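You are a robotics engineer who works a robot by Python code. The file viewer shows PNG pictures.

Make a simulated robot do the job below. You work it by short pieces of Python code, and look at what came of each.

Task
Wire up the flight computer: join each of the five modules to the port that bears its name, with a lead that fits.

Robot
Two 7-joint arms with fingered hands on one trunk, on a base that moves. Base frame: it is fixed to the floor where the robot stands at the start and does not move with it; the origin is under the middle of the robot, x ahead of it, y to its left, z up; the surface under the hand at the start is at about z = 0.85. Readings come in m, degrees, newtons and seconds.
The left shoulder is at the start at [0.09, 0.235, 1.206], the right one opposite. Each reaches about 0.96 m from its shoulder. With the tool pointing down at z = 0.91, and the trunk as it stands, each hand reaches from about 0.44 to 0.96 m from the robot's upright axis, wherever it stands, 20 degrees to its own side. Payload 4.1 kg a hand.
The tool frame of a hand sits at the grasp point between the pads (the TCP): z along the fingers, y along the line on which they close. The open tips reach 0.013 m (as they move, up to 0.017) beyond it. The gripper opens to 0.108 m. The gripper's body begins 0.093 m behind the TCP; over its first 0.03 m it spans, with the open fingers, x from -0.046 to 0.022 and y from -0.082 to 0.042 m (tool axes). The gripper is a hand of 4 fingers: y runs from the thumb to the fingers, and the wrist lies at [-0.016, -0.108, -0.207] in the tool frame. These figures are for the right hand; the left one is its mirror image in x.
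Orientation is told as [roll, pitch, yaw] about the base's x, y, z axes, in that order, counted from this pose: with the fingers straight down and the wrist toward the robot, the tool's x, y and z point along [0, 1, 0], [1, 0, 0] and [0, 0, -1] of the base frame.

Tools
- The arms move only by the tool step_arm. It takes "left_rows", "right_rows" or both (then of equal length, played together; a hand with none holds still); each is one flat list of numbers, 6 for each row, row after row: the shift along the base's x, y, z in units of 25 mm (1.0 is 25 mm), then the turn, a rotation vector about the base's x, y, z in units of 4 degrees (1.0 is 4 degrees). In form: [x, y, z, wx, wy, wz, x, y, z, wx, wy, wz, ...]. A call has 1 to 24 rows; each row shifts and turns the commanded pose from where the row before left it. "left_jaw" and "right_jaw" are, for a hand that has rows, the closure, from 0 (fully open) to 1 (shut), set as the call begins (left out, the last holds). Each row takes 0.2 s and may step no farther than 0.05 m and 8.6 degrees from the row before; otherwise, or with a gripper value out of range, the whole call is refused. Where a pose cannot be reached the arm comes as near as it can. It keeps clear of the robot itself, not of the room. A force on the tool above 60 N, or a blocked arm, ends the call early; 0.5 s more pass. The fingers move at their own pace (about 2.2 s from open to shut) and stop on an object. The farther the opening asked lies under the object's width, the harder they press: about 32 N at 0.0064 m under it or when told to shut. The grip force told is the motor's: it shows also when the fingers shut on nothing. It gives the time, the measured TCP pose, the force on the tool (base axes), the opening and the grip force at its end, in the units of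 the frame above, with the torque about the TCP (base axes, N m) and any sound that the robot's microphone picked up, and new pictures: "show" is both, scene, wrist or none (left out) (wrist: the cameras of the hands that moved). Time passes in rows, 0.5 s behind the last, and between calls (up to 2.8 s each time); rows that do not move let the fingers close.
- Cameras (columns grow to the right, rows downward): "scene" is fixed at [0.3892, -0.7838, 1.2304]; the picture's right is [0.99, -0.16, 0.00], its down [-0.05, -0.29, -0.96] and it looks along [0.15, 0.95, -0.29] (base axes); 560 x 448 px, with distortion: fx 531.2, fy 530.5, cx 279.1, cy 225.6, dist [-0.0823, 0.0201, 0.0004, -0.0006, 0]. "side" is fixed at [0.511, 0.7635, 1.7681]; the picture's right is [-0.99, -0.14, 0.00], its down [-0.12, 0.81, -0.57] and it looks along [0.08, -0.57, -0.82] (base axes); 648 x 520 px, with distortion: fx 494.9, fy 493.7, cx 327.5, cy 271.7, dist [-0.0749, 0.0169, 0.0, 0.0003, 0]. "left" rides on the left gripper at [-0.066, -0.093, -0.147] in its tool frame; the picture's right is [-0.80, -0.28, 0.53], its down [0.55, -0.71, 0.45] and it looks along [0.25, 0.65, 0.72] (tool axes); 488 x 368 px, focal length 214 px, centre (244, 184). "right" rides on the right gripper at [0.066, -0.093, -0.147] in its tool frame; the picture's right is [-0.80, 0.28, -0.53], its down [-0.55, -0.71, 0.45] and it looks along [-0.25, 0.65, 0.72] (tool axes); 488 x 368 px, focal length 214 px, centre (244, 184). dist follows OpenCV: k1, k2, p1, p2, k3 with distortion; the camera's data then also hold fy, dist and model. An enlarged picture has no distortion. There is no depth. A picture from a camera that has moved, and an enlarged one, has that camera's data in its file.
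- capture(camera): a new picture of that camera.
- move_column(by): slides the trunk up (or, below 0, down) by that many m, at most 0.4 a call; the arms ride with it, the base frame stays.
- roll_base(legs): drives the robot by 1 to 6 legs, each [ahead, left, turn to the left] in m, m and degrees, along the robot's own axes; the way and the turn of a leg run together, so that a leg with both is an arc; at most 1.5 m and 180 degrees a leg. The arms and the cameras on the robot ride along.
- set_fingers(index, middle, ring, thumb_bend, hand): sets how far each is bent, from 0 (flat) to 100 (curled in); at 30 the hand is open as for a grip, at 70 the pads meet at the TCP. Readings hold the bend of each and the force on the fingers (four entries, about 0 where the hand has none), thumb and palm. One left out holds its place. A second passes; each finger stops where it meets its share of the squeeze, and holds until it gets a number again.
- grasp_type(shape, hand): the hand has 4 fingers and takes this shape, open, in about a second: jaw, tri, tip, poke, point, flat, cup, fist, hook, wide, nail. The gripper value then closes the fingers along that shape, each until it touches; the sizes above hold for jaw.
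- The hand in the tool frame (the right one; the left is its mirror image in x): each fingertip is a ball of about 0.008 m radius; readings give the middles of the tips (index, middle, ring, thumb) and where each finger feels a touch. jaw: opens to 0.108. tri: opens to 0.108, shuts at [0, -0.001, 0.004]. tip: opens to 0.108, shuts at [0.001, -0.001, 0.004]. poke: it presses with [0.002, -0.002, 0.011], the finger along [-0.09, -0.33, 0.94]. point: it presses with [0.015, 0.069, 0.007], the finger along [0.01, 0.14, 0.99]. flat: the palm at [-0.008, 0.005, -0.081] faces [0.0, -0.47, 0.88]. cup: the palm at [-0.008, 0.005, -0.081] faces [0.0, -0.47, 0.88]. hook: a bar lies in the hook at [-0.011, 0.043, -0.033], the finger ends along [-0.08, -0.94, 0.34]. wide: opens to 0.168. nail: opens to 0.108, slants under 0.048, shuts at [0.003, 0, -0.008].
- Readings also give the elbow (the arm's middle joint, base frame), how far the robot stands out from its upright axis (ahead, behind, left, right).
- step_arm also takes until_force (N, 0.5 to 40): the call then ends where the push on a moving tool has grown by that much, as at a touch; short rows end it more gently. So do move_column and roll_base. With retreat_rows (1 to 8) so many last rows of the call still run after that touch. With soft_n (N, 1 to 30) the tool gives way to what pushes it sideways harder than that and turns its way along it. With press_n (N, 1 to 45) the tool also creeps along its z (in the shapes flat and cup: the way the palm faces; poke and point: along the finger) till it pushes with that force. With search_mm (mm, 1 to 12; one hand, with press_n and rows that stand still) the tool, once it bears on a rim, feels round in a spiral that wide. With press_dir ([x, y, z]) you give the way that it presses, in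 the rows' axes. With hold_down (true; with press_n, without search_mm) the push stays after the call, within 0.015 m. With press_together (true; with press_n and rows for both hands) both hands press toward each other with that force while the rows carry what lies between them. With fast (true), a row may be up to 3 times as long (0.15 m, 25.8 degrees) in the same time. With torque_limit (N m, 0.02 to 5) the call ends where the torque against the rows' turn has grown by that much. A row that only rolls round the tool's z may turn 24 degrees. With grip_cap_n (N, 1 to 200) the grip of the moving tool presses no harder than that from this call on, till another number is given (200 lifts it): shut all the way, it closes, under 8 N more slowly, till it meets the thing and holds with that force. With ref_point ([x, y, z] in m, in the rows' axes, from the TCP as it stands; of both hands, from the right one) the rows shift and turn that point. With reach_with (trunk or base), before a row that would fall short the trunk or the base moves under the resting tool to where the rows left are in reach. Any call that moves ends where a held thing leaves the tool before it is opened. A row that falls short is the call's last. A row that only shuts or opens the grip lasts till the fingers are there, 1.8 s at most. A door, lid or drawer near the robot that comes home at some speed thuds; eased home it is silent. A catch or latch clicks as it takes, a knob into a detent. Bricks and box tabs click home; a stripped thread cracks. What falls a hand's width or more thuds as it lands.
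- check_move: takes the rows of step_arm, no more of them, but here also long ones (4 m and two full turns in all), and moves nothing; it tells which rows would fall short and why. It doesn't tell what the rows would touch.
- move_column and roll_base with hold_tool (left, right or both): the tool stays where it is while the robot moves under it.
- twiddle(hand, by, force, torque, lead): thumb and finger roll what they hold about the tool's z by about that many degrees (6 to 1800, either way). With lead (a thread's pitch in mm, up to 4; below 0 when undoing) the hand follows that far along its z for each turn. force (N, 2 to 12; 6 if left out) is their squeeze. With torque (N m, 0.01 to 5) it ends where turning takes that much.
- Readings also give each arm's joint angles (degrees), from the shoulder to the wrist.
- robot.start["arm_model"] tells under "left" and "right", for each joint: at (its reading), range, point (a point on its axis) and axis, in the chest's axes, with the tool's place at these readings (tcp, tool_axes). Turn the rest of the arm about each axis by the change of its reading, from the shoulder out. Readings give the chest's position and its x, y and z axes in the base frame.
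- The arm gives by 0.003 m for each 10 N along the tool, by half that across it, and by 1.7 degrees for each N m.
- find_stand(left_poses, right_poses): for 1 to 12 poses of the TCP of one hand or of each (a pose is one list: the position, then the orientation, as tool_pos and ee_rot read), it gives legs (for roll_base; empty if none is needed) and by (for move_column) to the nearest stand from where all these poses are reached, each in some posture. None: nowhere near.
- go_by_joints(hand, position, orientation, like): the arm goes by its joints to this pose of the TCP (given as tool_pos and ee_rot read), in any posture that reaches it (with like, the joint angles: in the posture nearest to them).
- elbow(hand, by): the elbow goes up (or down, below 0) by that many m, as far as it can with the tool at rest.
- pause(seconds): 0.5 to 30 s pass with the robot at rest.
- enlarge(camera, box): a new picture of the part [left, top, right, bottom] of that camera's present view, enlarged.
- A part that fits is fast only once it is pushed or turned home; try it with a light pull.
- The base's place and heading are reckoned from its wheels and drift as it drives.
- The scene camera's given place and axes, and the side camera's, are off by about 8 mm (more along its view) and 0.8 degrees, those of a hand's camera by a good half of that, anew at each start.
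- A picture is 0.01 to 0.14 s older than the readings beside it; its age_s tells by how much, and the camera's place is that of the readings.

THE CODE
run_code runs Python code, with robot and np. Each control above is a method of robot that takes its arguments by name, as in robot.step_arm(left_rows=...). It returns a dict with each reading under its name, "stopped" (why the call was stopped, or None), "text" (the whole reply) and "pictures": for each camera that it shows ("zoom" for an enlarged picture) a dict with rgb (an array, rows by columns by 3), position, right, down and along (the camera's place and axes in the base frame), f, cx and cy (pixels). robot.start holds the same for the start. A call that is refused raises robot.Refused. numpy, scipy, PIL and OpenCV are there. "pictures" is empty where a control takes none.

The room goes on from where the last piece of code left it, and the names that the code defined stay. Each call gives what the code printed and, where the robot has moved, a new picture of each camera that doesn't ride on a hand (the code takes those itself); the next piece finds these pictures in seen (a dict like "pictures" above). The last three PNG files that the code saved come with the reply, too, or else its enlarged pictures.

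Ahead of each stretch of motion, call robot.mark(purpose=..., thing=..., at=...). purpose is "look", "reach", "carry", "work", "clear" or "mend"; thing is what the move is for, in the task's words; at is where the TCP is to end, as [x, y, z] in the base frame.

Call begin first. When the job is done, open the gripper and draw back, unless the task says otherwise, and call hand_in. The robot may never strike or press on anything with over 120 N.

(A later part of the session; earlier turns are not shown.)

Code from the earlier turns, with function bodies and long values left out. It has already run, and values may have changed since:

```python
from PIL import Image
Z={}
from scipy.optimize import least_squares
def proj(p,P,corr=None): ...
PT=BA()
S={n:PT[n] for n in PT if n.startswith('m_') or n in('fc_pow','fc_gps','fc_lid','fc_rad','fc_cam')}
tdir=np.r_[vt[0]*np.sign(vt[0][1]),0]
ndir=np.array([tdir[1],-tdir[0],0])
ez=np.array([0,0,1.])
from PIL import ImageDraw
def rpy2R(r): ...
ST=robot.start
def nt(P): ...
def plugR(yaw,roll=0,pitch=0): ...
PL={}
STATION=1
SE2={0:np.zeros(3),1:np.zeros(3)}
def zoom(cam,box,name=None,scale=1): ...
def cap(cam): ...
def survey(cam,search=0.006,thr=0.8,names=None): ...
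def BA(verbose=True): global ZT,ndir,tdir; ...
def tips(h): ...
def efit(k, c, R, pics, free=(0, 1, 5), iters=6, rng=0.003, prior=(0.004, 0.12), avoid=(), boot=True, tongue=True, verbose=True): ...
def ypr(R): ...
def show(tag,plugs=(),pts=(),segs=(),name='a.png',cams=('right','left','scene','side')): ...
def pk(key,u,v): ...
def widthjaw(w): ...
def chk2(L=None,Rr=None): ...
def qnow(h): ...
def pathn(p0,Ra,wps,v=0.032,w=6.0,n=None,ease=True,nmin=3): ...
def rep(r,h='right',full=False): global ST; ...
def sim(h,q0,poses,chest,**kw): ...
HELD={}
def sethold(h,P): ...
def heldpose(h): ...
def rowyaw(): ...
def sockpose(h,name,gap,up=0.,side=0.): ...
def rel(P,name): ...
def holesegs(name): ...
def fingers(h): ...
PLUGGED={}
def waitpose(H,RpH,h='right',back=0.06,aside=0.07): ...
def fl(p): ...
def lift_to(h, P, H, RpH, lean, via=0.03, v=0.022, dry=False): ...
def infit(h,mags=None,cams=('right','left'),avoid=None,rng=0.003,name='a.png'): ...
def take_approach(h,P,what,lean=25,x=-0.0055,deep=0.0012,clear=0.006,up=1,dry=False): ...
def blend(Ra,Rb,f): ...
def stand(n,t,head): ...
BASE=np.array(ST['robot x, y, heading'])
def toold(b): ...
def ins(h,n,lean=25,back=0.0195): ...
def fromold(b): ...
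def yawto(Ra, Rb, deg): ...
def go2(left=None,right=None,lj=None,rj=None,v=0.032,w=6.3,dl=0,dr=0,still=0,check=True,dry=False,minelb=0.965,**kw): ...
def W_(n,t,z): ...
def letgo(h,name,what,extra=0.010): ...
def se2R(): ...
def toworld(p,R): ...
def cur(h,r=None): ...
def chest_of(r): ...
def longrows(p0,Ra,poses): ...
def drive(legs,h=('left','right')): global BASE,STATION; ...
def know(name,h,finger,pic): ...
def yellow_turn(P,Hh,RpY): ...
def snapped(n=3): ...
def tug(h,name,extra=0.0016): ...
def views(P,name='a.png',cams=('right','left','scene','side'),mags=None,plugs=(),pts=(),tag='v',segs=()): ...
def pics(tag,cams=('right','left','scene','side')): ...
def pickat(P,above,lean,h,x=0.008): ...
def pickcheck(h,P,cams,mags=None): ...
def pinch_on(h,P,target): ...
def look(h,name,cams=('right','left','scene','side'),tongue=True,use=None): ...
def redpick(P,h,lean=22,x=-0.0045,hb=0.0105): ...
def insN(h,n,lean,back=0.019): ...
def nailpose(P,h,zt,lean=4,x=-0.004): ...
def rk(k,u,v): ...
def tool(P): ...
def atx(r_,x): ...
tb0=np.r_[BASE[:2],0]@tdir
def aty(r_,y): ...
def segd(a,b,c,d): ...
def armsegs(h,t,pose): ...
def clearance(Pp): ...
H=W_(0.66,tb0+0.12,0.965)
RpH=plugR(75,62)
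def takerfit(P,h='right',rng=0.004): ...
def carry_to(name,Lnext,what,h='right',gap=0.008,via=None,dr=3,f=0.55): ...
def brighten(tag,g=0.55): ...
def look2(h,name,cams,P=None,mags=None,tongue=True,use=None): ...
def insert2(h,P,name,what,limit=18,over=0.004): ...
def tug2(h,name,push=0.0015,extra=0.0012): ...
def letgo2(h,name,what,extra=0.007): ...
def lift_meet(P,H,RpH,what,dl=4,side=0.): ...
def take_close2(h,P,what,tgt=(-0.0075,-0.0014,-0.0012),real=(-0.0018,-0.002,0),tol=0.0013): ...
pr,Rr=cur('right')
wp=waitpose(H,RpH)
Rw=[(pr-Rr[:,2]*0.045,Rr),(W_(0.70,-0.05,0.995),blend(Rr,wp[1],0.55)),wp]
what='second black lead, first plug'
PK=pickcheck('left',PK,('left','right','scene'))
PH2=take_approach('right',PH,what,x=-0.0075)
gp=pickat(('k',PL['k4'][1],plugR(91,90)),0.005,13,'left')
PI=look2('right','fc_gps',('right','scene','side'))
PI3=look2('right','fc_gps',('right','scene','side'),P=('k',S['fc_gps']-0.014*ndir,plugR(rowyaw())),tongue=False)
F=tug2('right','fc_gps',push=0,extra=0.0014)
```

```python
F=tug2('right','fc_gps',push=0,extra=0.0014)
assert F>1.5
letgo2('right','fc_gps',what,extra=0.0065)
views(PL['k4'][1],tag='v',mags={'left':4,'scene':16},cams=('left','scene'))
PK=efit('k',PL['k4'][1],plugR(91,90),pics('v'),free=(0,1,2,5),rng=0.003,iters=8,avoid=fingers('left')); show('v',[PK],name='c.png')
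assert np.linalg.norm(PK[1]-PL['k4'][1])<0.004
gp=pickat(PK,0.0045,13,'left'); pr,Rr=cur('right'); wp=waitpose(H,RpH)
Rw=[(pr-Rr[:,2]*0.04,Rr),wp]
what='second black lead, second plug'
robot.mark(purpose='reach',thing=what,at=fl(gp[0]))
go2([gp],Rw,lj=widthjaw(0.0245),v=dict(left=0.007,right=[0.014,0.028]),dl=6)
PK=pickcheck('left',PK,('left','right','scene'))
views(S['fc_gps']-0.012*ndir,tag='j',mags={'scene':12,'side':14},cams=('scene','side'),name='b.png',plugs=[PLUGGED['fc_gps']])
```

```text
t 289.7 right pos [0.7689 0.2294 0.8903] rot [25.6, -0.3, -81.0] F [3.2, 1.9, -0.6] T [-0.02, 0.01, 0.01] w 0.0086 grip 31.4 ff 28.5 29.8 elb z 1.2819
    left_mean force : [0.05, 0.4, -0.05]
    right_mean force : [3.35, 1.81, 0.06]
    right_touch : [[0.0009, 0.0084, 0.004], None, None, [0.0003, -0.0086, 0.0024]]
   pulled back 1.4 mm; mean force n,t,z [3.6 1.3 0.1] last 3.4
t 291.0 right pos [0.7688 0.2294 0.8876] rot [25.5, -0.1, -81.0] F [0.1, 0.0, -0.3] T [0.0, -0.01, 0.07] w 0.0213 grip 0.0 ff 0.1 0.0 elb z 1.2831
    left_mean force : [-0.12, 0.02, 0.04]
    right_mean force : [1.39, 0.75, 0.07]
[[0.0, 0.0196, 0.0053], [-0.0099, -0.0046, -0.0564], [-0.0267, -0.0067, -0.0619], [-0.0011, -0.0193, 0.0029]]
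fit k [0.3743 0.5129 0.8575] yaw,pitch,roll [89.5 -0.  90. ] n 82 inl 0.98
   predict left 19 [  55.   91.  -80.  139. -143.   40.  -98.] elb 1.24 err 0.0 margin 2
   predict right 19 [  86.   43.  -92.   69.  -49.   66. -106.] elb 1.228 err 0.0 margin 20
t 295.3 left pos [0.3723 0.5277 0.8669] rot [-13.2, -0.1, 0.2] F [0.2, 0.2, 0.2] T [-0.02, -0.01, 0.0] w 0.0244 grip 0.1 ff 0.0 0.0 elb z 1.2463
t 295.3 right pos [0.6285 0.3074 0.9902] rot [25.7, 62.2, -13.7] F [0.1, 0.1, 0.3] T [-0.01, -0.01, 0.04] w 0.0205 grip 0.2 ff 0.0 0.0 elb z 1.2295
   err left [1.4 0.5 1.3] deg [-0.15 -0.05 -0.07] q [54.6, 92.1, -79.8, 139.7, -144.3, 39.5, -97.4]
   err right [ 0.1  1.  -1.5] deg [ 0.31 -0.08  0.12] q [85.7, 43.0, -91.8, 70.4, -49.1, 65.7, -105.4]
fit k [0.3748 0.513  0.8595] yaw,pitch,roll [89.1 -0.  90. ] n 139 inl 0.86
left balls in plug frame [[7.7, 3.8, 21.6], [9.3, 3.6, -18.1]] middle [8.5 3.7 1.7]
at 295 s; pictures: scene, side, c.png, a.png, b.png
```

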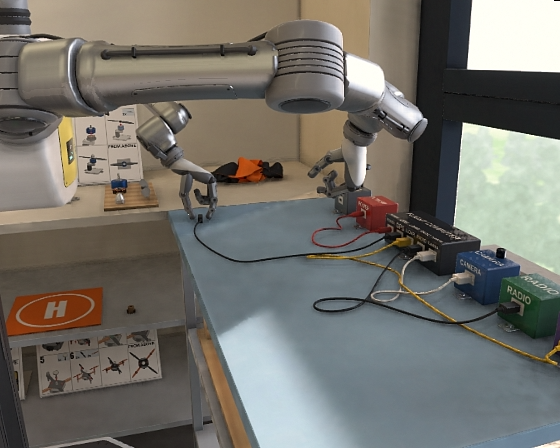

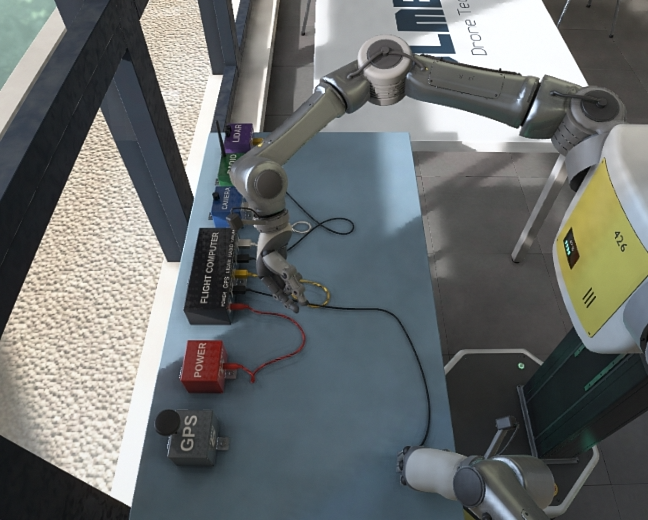

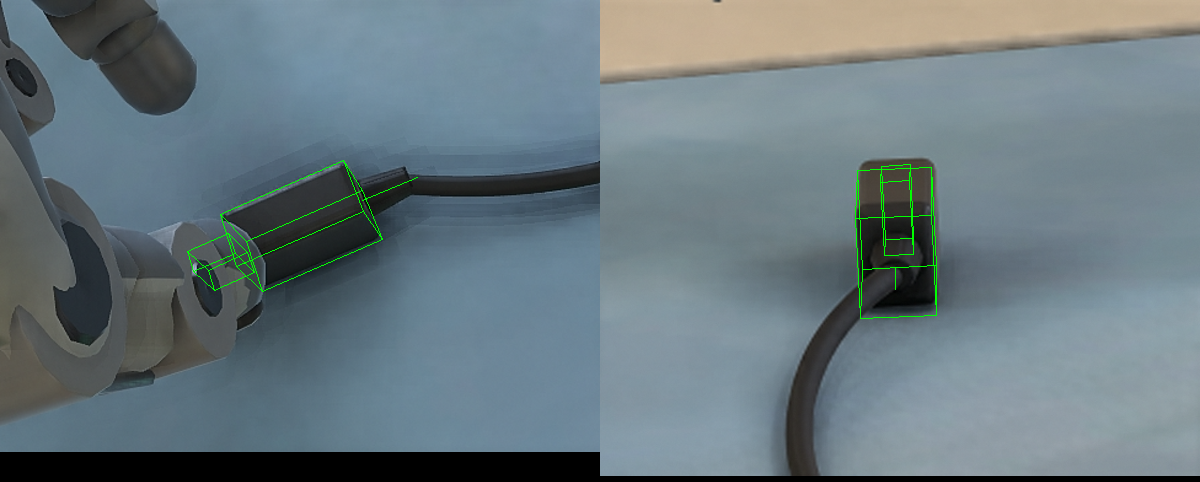

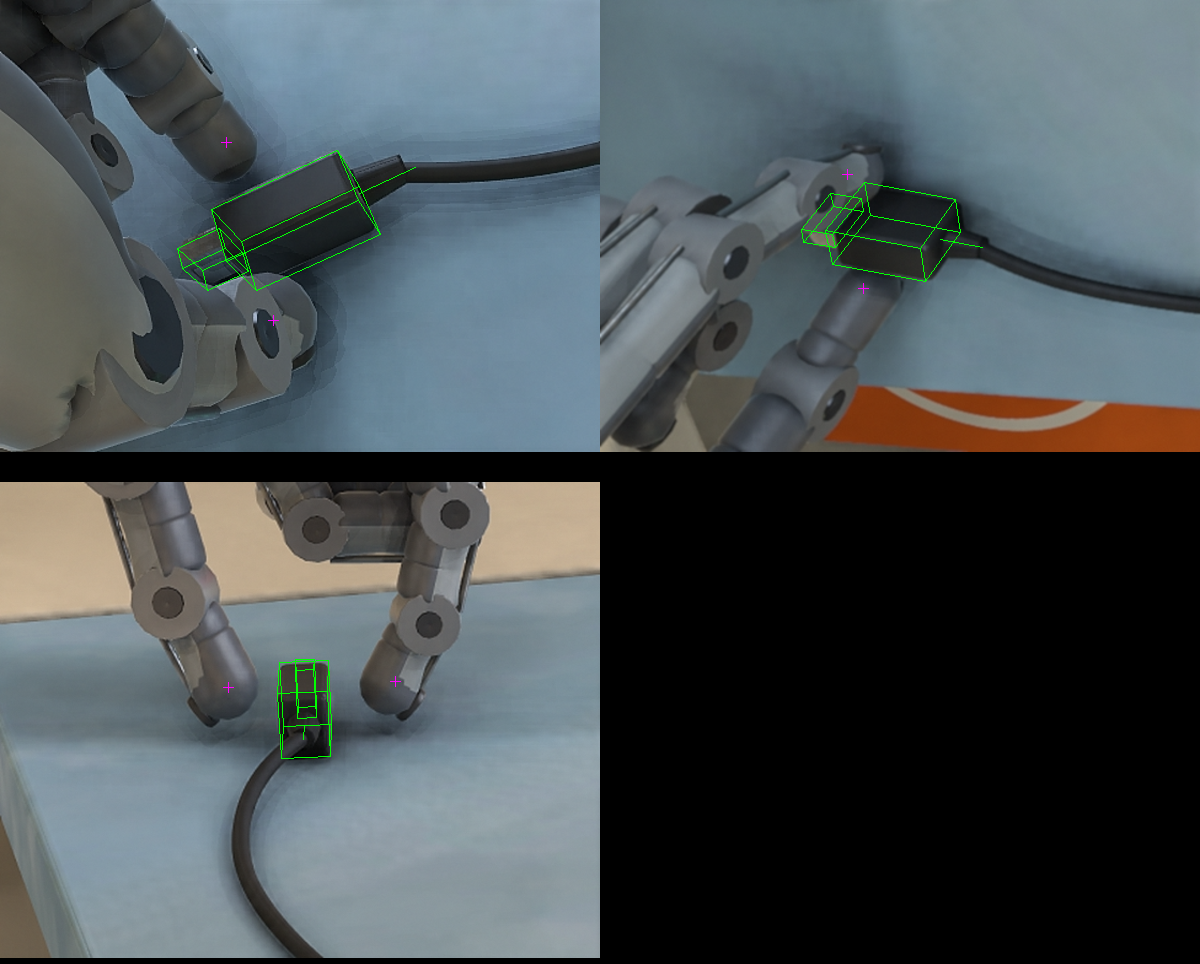

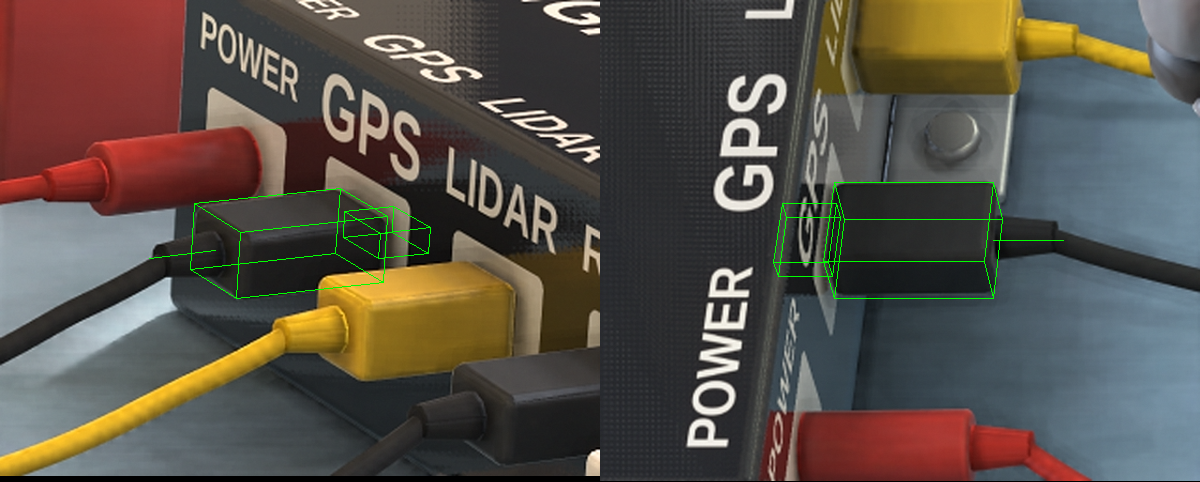

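```python
for (n_,t_) in((0.04,0.2),(0.04,0.24)):
  for hd in(22,27,32,37):
    f=toold(stand(n_,t_,hd)); out=[]
    for lean in(25,32):
        P=ins('right','m_gps',lean); Pe=f((P[0]+0.012*ndir,P[1])); P=f(P)
        p0,Ra=cur('right'); mid=(P[0]-0.1*ndir+0.07*ez-0.05*tdir,blend(Ra,P[1],0.6))
        t=chk2(L=[(W_(0.5,0.62,1.08),rpy2R([0,0,10]))]*3,Rr=[mid,(P[0]-0.03*ndir,P[1]),Pe])
        r_=sim('right',qnow('right'),pathn(p0,Ra,[mid,P,Pe]),chest_of(ST),lim=0.01)[-1]
        out.append('%d:%s q%s'%(lean,'OK' if 'short' not in t else 'short',np.round(r_[0]).astype(int).tolist()))
    print(n_,t_,hd,out)
zoom('side',[400,320,648,520],'a.png',2) if False else None
z=robot.enlarge(camera='side',box=[400,320,648,520])['pictures']['zoom']; Image.fromarray(np.asarray(z['rgb'])).resize((1100,880)).save('a.png')
z=robot.enlarge(camera='scene',box=[0,180,330,448])['pictures']['zoom']; Image.fromarray(np.asarray(z['rgb'])).resize((1100,880)).save('b.png')
```

```text
0.04 0.2 22 ['25:short q[92, -11, -146, 3, -60, 85, -36]', '32:short q[91, -13, -146, 3, -65, 84, -30]']
0.04 0.2 27 ['25:short q[90, -7, -146, 3, -60, 88, -36]', '32:short q[90, -9, -146, 3, -65, 87, -30]']
0.04 0.2 32 ['25:short q[89, -2, -146, 3, -60, 91, -36]', '32:OK q[90, -1, -127, 11, -84, 89, -25]']
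0.04 0.2 37 ['25:OK q[91, 10, -124, 22, -81, 91, -25]', '32:OK q[93, 11, -124, 30, -86, 89, -15]']
0.04 0.24 22 ['25:short q[91, -9, -146, 3, -61, 87, -38]', '32:short q[90, -11, -146, 3, -66, 86, -32]']
0.04 0.24 27 ['25:OK q[89, -5, -130, 3, -77, 91, -37]', '32:OK q[93, -1, -127, 19, -84, 87, -22]']
0.04 0.24 32 ['25:OK q[93, 9, -124, 26, -81, 89, -24]', '32:OK q[94, 10, -124, 33, -87, 87, -14]']
0.04 0.24 37 ['25:OK q[94, 19, -122, 38, -84, 88, -18]', '32:OK q[94, 19, -121, 43, -90, 87, -9]']
at 295 s; pictures: scene, side, a.png, b.png
```

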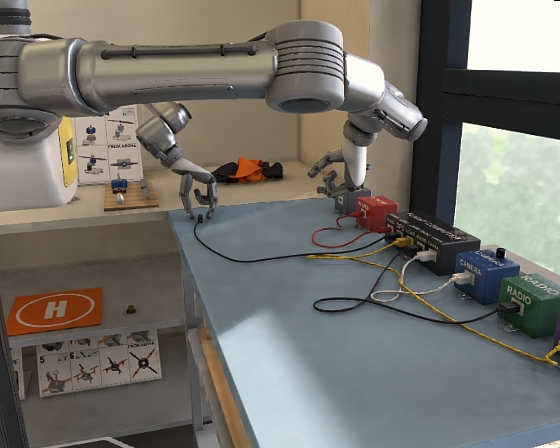

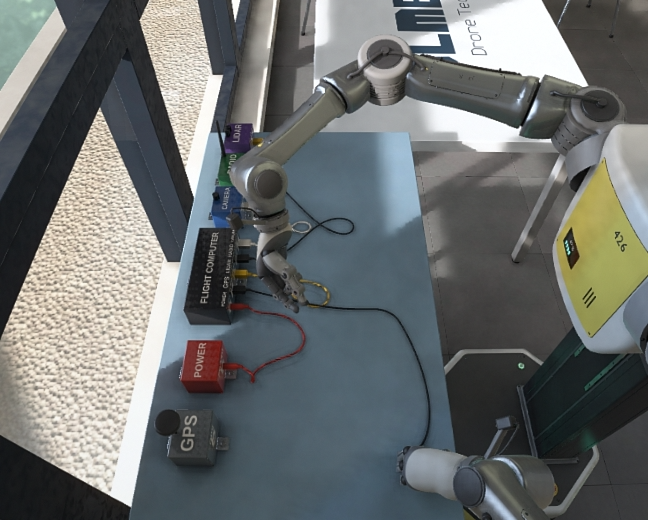

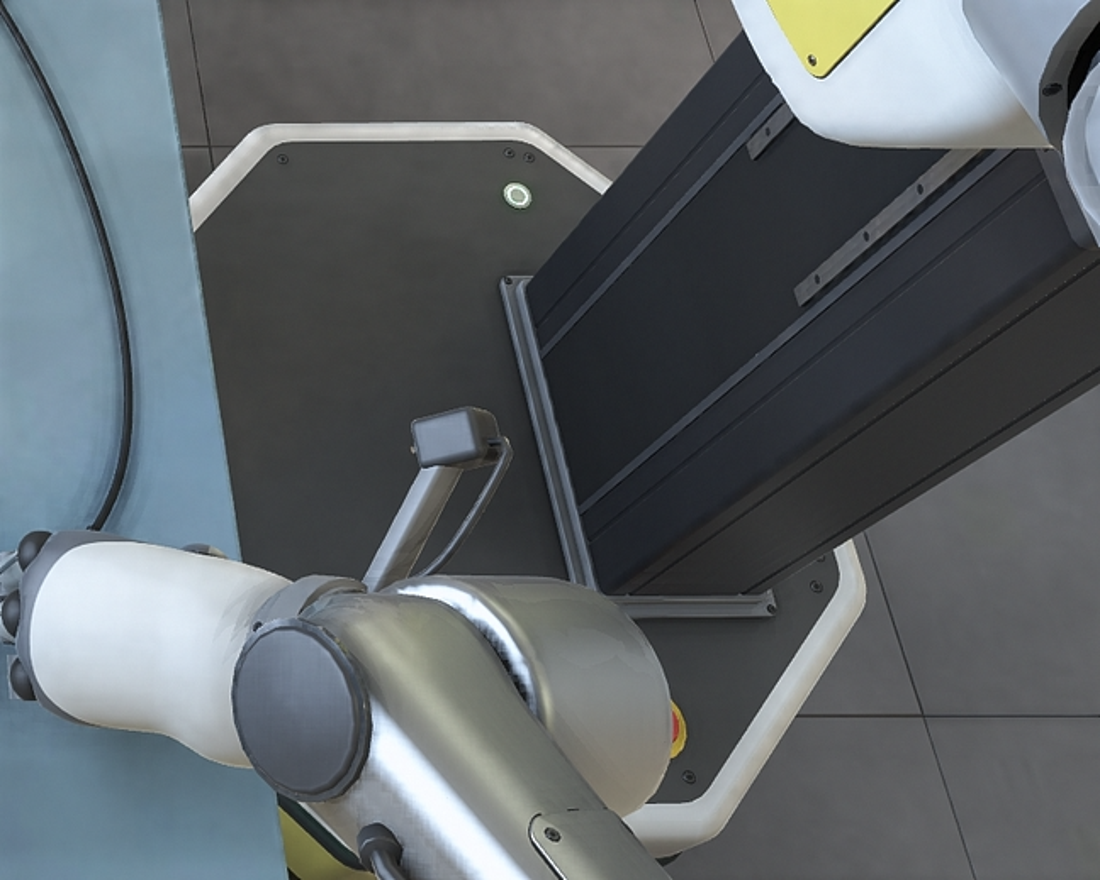

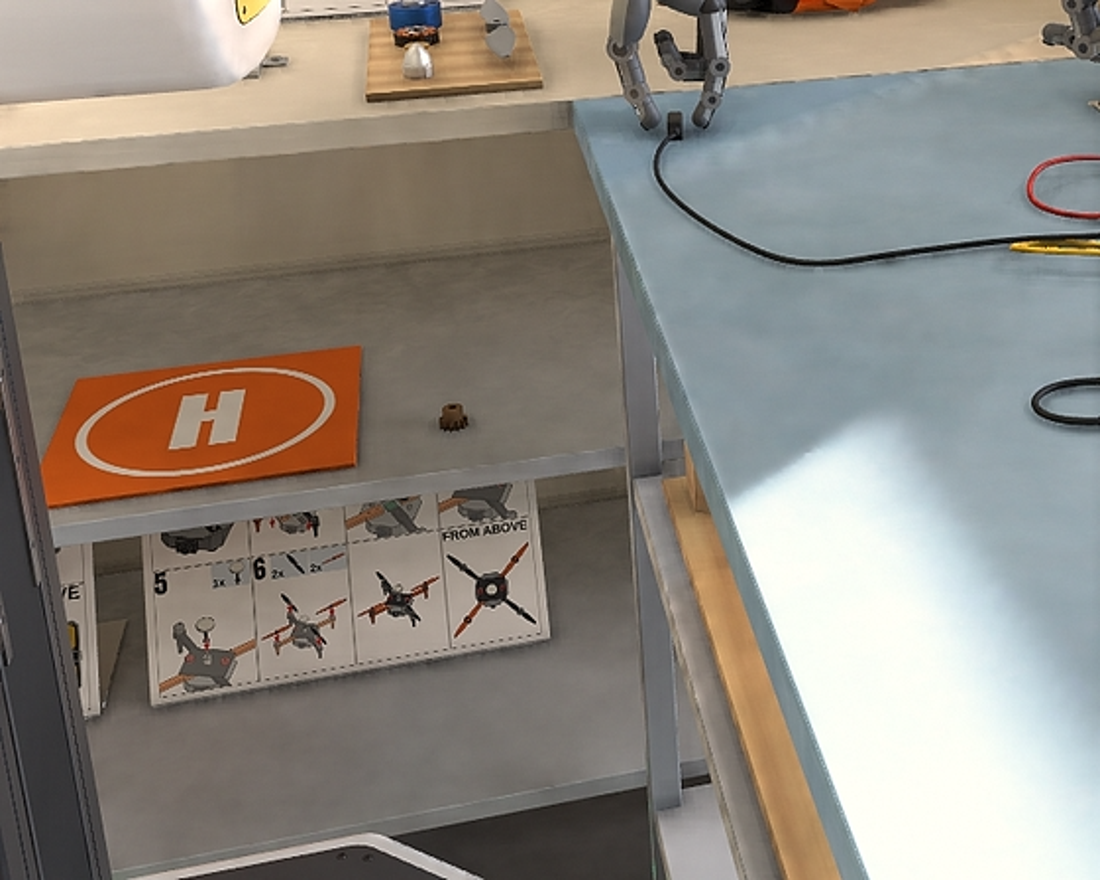

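```python
pinch_on('left',PK,[0.0085,0.0038,0.0009])
robot.mark(purpose='carry',thing=what+', to the right hand',at=fl(H))
lift_to('left',PK,H,RpH,13)
PH=infit('left',name='b.png')
b=(tips('left')[[0,3]].mean(0)-PH[1])@PH[2]; assert 0.004<b[0]<0.012 and abs(ypr(PH[2])[2]-62)<6
PH2=take_approach('right',PH,what,x=-0.007,lean=28)
```

```text
t 296.8 left pos [0.372  0.5279 0.8668] rot [-13.2, -0.1, 0.2] F [0.0, 0.6, -0.9] T [0.0, -0.01, 0.01] w 0.0038 grip 31.4 ff 29.9 30.0 elb z 1.2463
    left_mean force : [0.17, -0.11, 0.13]
    left_touch : [[-0.0009, 0.0042, 0.0049], None, None, [-0.001, -0.0072, 0.0026]]
    right_mean force : [-0.02, -0.05, -0.05]
held left [-7.  -1.3  9.3] [89.7 13.1 90.1]
   predict left 15 [  65.   71.  -71.  119. -152.   30. -102.] elb 1.204 err 0.0 margin 2
t 300.3 left pos [0.6018 0.4271 0.9726] rot [-13.2, -27.9, -14.0] F [0.2, -0.5, 0.1] T [-0.03, -0.01, -0.01] w 0.0037 grip 32.2 ff 29.5 29.4 elb z 1.2032
    left_touch : [[-0.0002, 0.0049, 0.0044], None, None, [-0.0014, -0.0069, 0.0036]]
   err left [-2.4  0.7  1.4] deg [0.11 0.03 0.02] q [64.7, 71.5, -69.2, 120.3, -151.4, 30.6, -103.0]
fit k [0.6053 0.4119 0.966 ] yaw,pitch,roll [74.   2.3 64.8] n 54 inl 0.96
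left balls in plug frame [[5.2, 4.6, 8.0], [6.6, 5.2, -12.5]]
held left [-6.6  0.2 10.6] [87.7 14.6 93.3]
   predict right 8 [ 84.  32. -91.  66. -48.  58. -99.] elb 1.198 err 0.0 margin 50
t 302.4 right pos [0.6033 0.4111 0.967 ] rot [33.1, 64.8, -10.8] F [-0.6, 0.4, -0.8] T [0.01, 0.0, -0.01] w 0.0256 grip 0.0 ff 0.0 0.0 elb z 1.2025
    left_touch : [[-0.0006, 0.0052, 0.0048], None, None, [-0.0015, -0.0073, 0.0033]]
   err right [ 0.2  0.  -0.2] deg [-0.15 -0.08  0.14] q [84.5, 32.1, -91.7, 66.9, -48.4, 57.2, -98.6]
fit k [0.6041 0.4121 0.9667] yaw,pitch,roll [74.   2.6 64.9] n 43 inl 0.93
right balls in plug frame [[-4.9, -22.8, -0.9], [-7.4, 20.1, -0.3]] middle [-6.2 -1.4 -0.6]
at 302 s; pictures: scene, side, b.png, a.png
```

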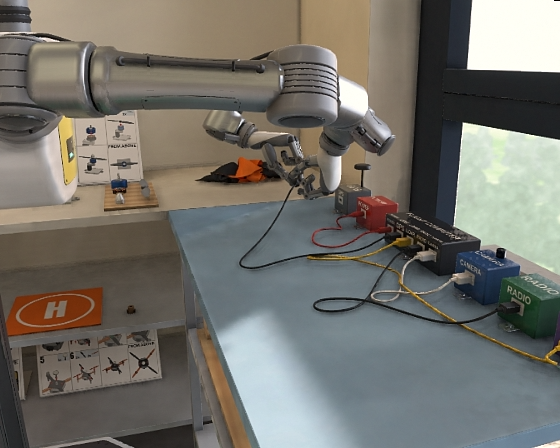

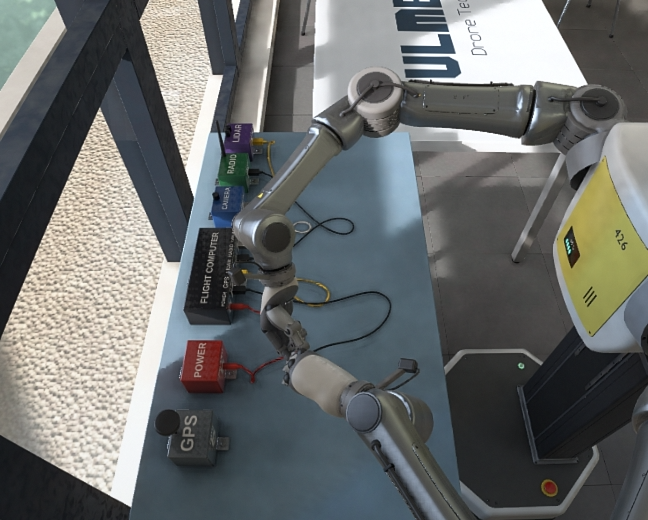

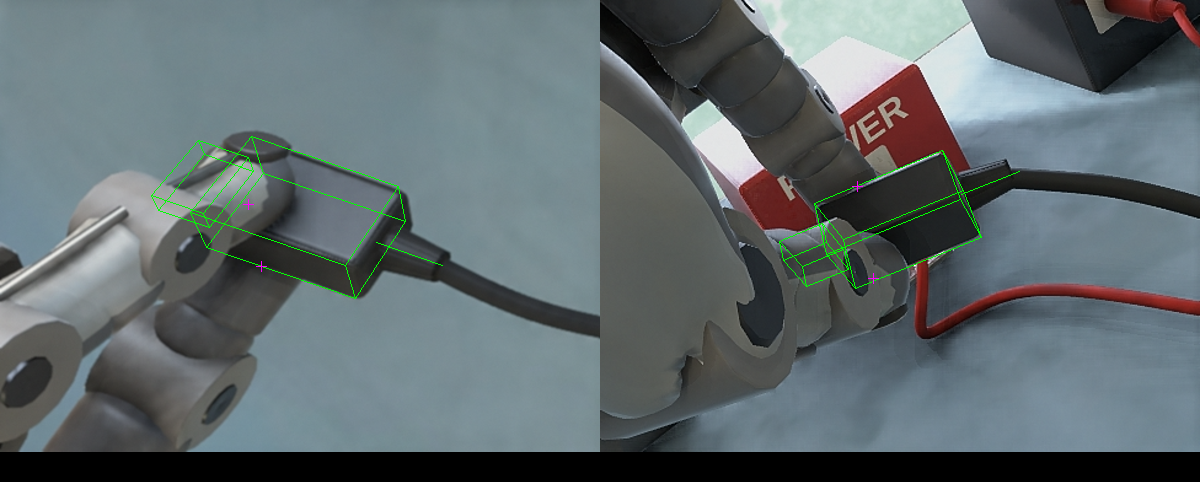

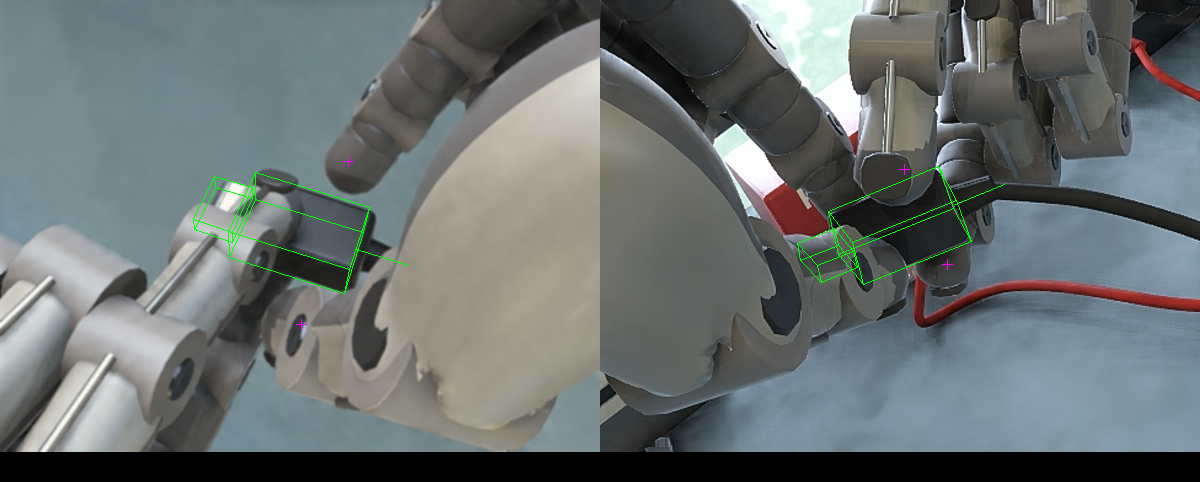

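```python
take_close2('right',PH2,what,tgt=(-0.0073,-0.001,-0.001),real=(-0.001,-0.001,0),tol=0.001)
NB=stand(0.04,0.238,37.0); f=toold(NB); finv=fromold(NB)
pl,Rl=cur('left'); pr,Rr=cur('right')
tg=sockpose('right','m_gps',0.008); far=sockpose('right','m_gps',0.05,up=0.028)
Lp=(W_(0.42,0.62,1.03),rpy2R([0,0,42]))
R1=(W_(0.68,0.335,0.955),blend(Rr,tg[1],0.75))
Lw=[(pl-Rl[:,2]*0.035,Rl),Lp]; Rw=[R1]
kw=dict(v=dict(left=[0.018,0.034],right=0.03),dr=5)
Pp=go2(Lw,Rw,dry=True,**kw); clearance(Pp)
ch=chest_of(ST); res={}
for h,seqs in(('left',[Lp]),('right',[R1,far,tg,sockpose('right','m_gps',-0.018)])):
    q=sim(h,qnow(h),Pp[h],ch,lim=0.01)[-1][0]; s=Pp[h][-1]
    # the turn of the base as seen from the robot
    ps=[toold(stand(0.05-0.01*a,tb0+(0.238-tb0)*a,BASE[2]+(37-BASE[2])*a))(s) for a in np.linspace(0.1,1,10)]
    rest=[f(P) for P in seqs[1:]]
    if rest: ps+=pathn(*ps[-1],rest)
    out=sim(h,q,ps,ch,lim=0.01); res[h]=(out,ps)
    for i in(9,len(ps)-1): print(h,i,np.round(out[i][0]),'err %.1f'%(max(o[1] for o in out)*1000),'elbow',nt(finv(out[i][3][3])),'wrist',nt(finv(out[i][3][5])))
L=armsegs('left',res['left'][0][-1],res['left'][1][-1])
print([int(1000*min(segd(a,b,c,d)-r1-r2 for a,b,r1 in L for c,d,r2 in armsegs('right',o,p))) for o,p in list(zip(*res['right']))[9:]])
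print(chk2(L=[Lp]+[f(Lp)]*4,Rr=[R1,f(R1),f(far),f(tg),f(sockpose('right','m_gps',-0.018))]))
```

```text
t 304.1 right pos [0.6017 0.4102 0.9669] rot [33.1, 64.8, -10.8] F [-0.2, -0.1, -0.2] T [-0.02, -0.03, -0.01] w 0.0089 grip 31.9 ff 29.9 30.7 elb z 1.2002
    left_mean force : [0.16, -0.33, -0.07]
    left_touch : [[-0.0011, 0.0058, 0.0037], None, None, [-0.0009, -0.0064, 0.0022]]
    right_mean force : [-0.32, 0.41, 0.17]
    right_touch : [[0.0005, 0.009, 0.0049], None, None, [0.0002, -0.0082, 0.0037]]
held right [ 5.4 -1.3  5.2] [ 90.4 -27.7   0.4]
t 305.6 left pos [0.6027 0.4282 0.9725] rot [-13.3, -28.0, -14.0] F [-0.4, 0.3, -0.1] T [-0.03, -0.03, -0.02] w 0.0248 grip 0.1 ff 0.0 0.1 elb z 1.1989
    left_mean force : [0.25, -0.13, -0.3]
    right_mean force : [-0.26, 0.23, 0.13]
    right_touch : [[0.0007, 0.0104, 0.0042], None, None, [-0.0005, -0.0066, 0.0033]]
   predict left 18 [  57.  120.  -58.  143. -112.   66.  -93.] elb 1.204 err 0.0 margin 1
   predict right 18 [ 118.    5. -122.   66.  -69.   65.  -20.] elb 1.201 err 0.0 margin 25
   arm gap mm [-17, -5, 8, 22, 39, 58, 79, 103, 129, 159, 193, 212, 219, 219, 208, 188, 175, 170]
left 9 [  74.   62.  -57.  127. -120.   93.  -98.] err 0.0 elbow [0.134 0.849 1.23 ] wrist [0.321 0.574 1.237]
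left 9 [  74.   62.  -57.  127. -120.   93.  -98.] err 0.0 elbow [0.134 0.849 1.23 ] wrist [0.321 0.574 1.237]
right 9 [ 120.   40. -139.   99.  -79.   56.   -1.] err 0.0 elbow [0.549 0.162 1.424] wrist [0.581 0.367 1.165]
right 17 [  99.   14. -141.   41.  -68.   81.  -15.] err 0.0 elbow [0.542 0.299 1.244] wrist [0.694 0.533 1.063]
[170, 156, 143, 131, 122, 131, 155, 170, 174]
every row is in reach
at 306 s; pictures: scene, side
```

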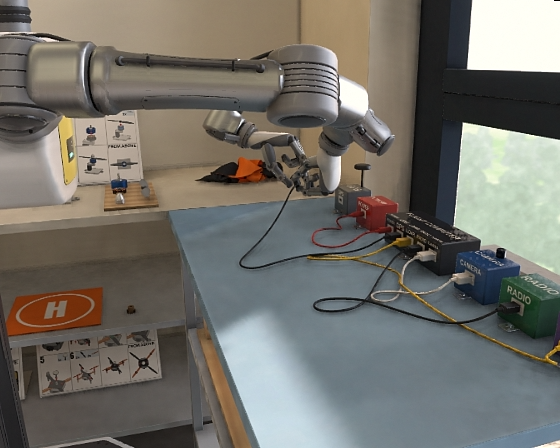

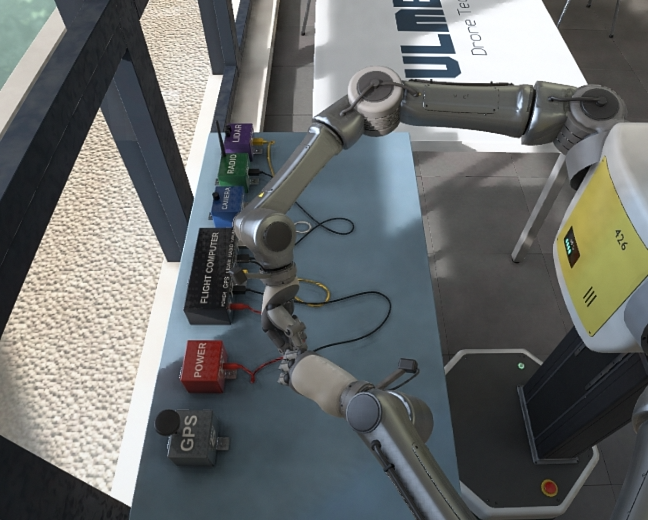

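```python
z=robot.enlarge(camera='scene',box=[40,60,340,300])['pictures']['zoom']; im=Image.fromarray(np.asarray(z['rgb'])).resize((1200,960))
pc=cap('scene'); d=ImageDraw.Draw(im)
def px(P): u,v=proj(pc,P); return ((u-40)*4,(v-60)*4)
for t_,col in((0.585,'red'),(0.9,'yellow'),(1.0,'lime'),(1.1,'cyan')):
    d.line([px(W_(0.1,t_,0.85)),px(W_(0.9,t_,0.85))],fill=col)
im.save('a.png')
```

```text
at 306 s; pictures: a.png
```

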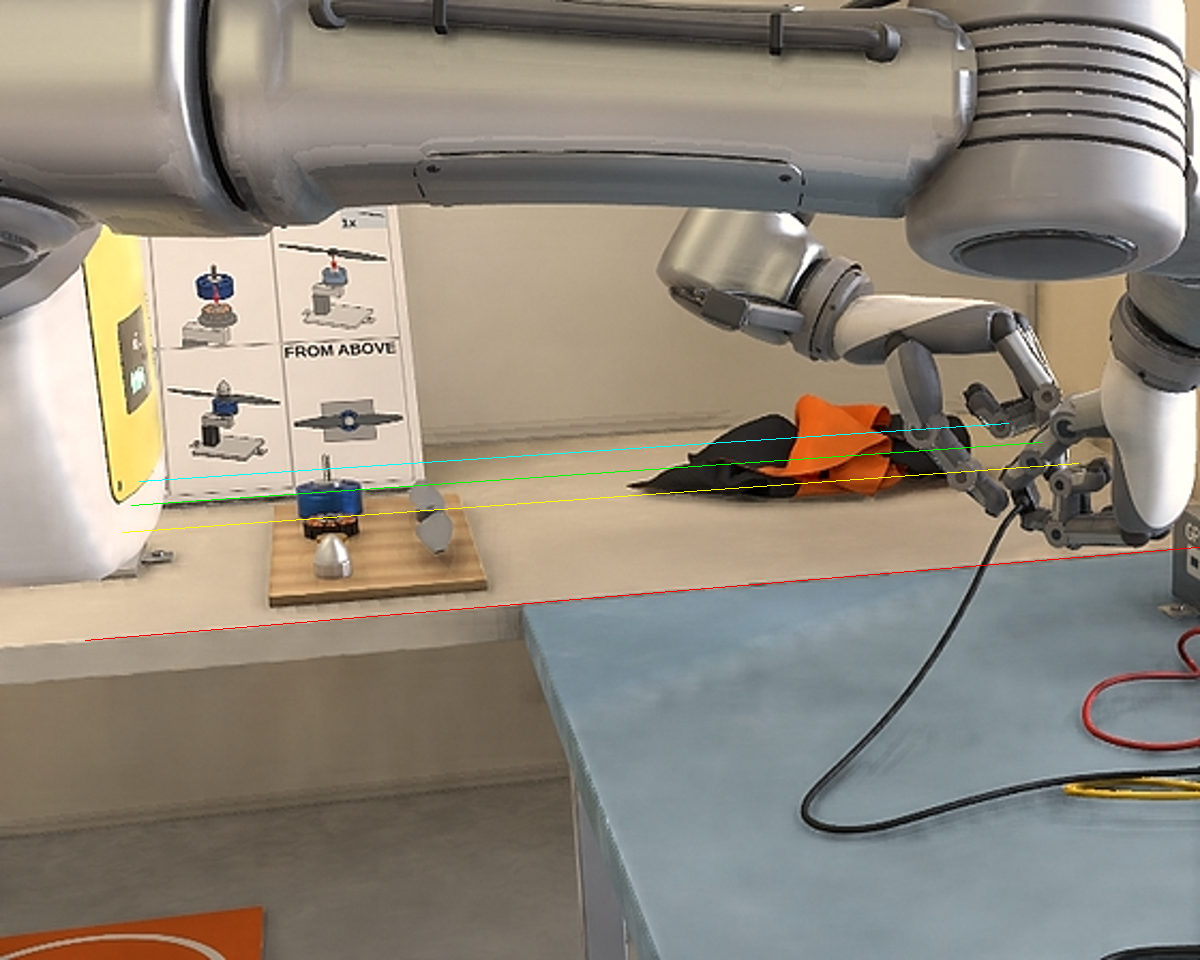

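```python
Lp=(W_(0.445,0.645,1.03),rpy2R([0,0,42]))
Lw=[(pl-Rl[:,2]*0.035,Rl),Lp]
robot.mark(purpose='carry',thing=what+', to the GPS module',at=fl(tg[0]))
r=go2(Lw,Rw,**kw); assert not r['stopped']
turn=37-BASE[2]; dw=np.array([0.04-nt(np.r_[BASE[:2],0])[0],0.238-tb0]); a=np.radians(BASE[2]-rowyaw()+turn/2)
leg=[float(dw[0]*np.cos(a)+dw[1]*np.sin(a)),float(-dw[0]*np.sin(a)+dw[1]*np.cos(a)),float(turn)]; print(leg)
r=rep(robot.roll_base(legs=[leg],hold_tool='both'),['left','right']); print(r['robot x, y, heading'])
SE2[STATION+1]=SE2[STATION].copy(); STATION+=1
survey('left',search=0.012,thr=0.88); survey('right',search=0.012,thr=0.88); BA(1); print('se2',SE2[STATION]*[1000,1000,57.3])
b=np.array(r['robot x, y, heading']); p,_=toworld(np.r_[b[:2],0],np.eye(3)); BASE=np.r_[p[:2],b[2]+np.degrees(SE2[STATION][2])]; tb0=p@tdir; print('base',nt(p),BASE[2])
views(S['m_gps'],tag='j',mags={'right':3,'left':4,'scene':8,'side':8},segs=holesegs('m_gps'),pts=[PT[n] for n in('gps_s','gps_tl','gps_tr')],plugs=[heldpose('right')])
```

```text
predict left 18 [  66.  118.  -69.  137. -112.   64.  -99.] elb 1.205 err 0.0 margin 6
   predict right 18 [ 118.    5. -122.   66.  -69.   65.  -20.] elb 1.201 err 0.0 margin 25
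t 309.7 left pos [0.3381 0.7086 1.029 ] rot [0.2, 0.3, 42.7] F [0.4, 0.0, -0.4] T [0.03, 0.04, -0.01] w 0.0244 grip 0.1 ff 0.0 0.1 elb z 1.3469
t 309.7 right pos [0.6205 0.4357 0.956 ] rot [20.9, 15.5, -67.4] F [0.0, 0.8, -0.1] T [0.05, -0.01, -0.02] w 0.0086 grip 32.6 ff 29.4 29.2 elb z 1.3603
    right_touch : [[0.0013, 0.0098, 0.0038], None, None, [0.0007, -0.007, 0.003]]
   err left [-2.9 -0.2 -1.2] deg [-0.29  0.41  0.09] q [69.4, 118.7, -70.7, 137.1, -111.4, 65.8, -100.0]
   err right [ 1.4 -3.5  2.4] deg [-0.01 -0.26 -0.26] q [119.1, 6.9, -121.3, 68.0, -69.6, 65.1, -19.2]
[0.0004321328479904487, 0.04142368290902003, 27.913195214338202]
t 314.9 left pos [0.3322 0.7131 1.0283] rot [0.1, 0.3, 43.6] F [-0.9, -0.8, -0.6] T [0.01, 0.0, 0.02] w 0.0244 grip 0.1 ff 0.0 0.0 elb z 1.2643
t 314.9 right pos [0.6167 0.4469 0.9574] rot [20.9, 15.4, -66.5] F [0.2, 0.1, 0.5] T [-0.01, -0.01, -0.03] w 0.0085 grip 32.0 ff 29.4 29.4 elb z 1.4233
    right_touch : [[0.001, 0.0088, 0.0037], None, None, [-0.0005, -0.0074, 0.0033]]
[0.0017, 0.2391, 38.3]
left survey 
right survey 
BA ZS [0.8533 0.8855 0.9154] sdz 0.0003 rms 0.38 row 8.47 fc_lid [0.7974 0.1841 0.8855]
se2 [-0. -0. -0.]
base [0.037 0.236 0.   ] 38.3
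at 315 s; pictures: scene, side, a.png
```

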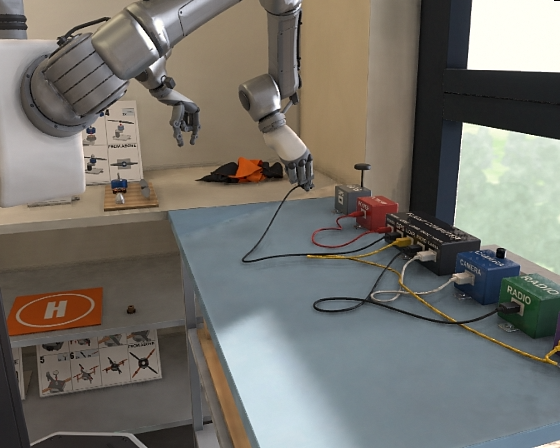

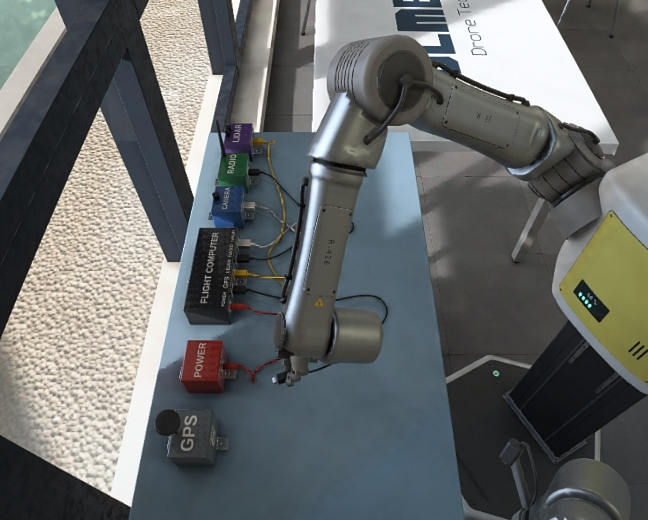

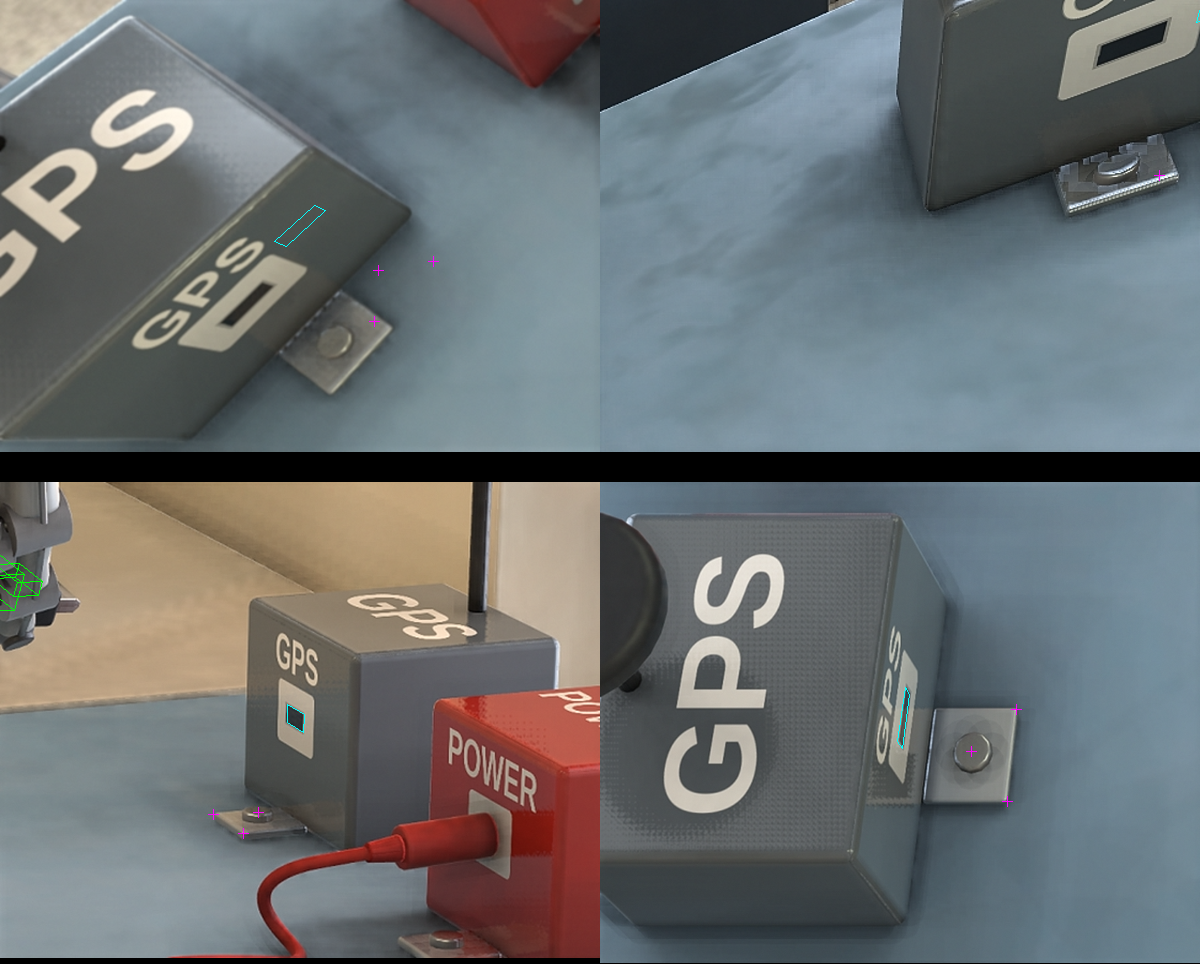

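```python
obs=[('j_right','m_gps',247,305),('j_right','gps_s',335,341),('j_right','gps_tr',392,327),('j_right','gps_tl',333,394),('j_left','m_gps',1133,41),('j_left','gps_s',1118,163)]
def rs(x):
    SE2[STATION]=np.array(x); return np.r_[np.concatenate([(proj(Z[k],PT[n])-pk(k,u,v))*Z[k]['sc'] for k,n,u,v in obs]),x[0]*100,x[1]*100]
s=least_squares(rs,np.zeros(3),x_scale=0.01); print(s.x*[1000,1000,57.3],np.round(s.fun,1)); SE2[STATION]=s.x.copy()
survey('left',search=0.008,thr=0.85); survey('right',search=0.008,thr=0.85); BA(1); print('se2',SE2[STATION]*[1000,1000,57.3])
b=np.array(ST['robot x, y, heading']); p,_=toworld(np.r_[b[:2],0],np.eye(3)); BASE=np.r_[p[:2],b[2]+np.degrees(SE2[STATION][2])]; tb0=p@tdir; print('base',nt(p),BASE[2])
views(S['m_gps'],tag='j',mags={'right':3,'left':4,'scene':8,'side':8},segs=holesegs('m_gps'),pts=[PT[n] for n in('gps_s','gps_tl','gps_tr')],plugs=[heldpose('right')],name='b.png')
PH=infit('right',mags={'right':4,'scene':14,'side':12},cams=('right','scene','side'))
```

```text
[  2.7572 -12.2095  -0.6055] [ 1.7 -6.8  0.  -4.6  1.5 -2.2 -1.4 -3.2 -3.2  8.6 -2.3  7.8  0.3 -1.2]
left survey 
right survey m_gps:0.91 t_f1:0.91 t_f2:0.90 t_p1:0.90 t_p3:0.92 t_p5:0.88
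BA ZS [0.8532 0.8855 0.9154] sdz 0.0003 rms 0.38 row 8.48 fc_lid [0.7974 0.1841 0.8855]
se2 [-6.8175  0.2481 -1.6582]
base [0.037 0.236 0.   ] 36.64190427425754
fit k [0.6305 0.4327 0.9527] yaw,pitch,roll [24.9 -5.8 17.7] n 76 inl 0.99
right balls in plug frame [[-5.2, -12.4, -0.5], [-7.0, 12.8, -0.7]]
held right [ 6.4 -0.1  6.4] [ 91.3 -27.3   2.9]
at 315 s; pictures: b.png, a.png
```

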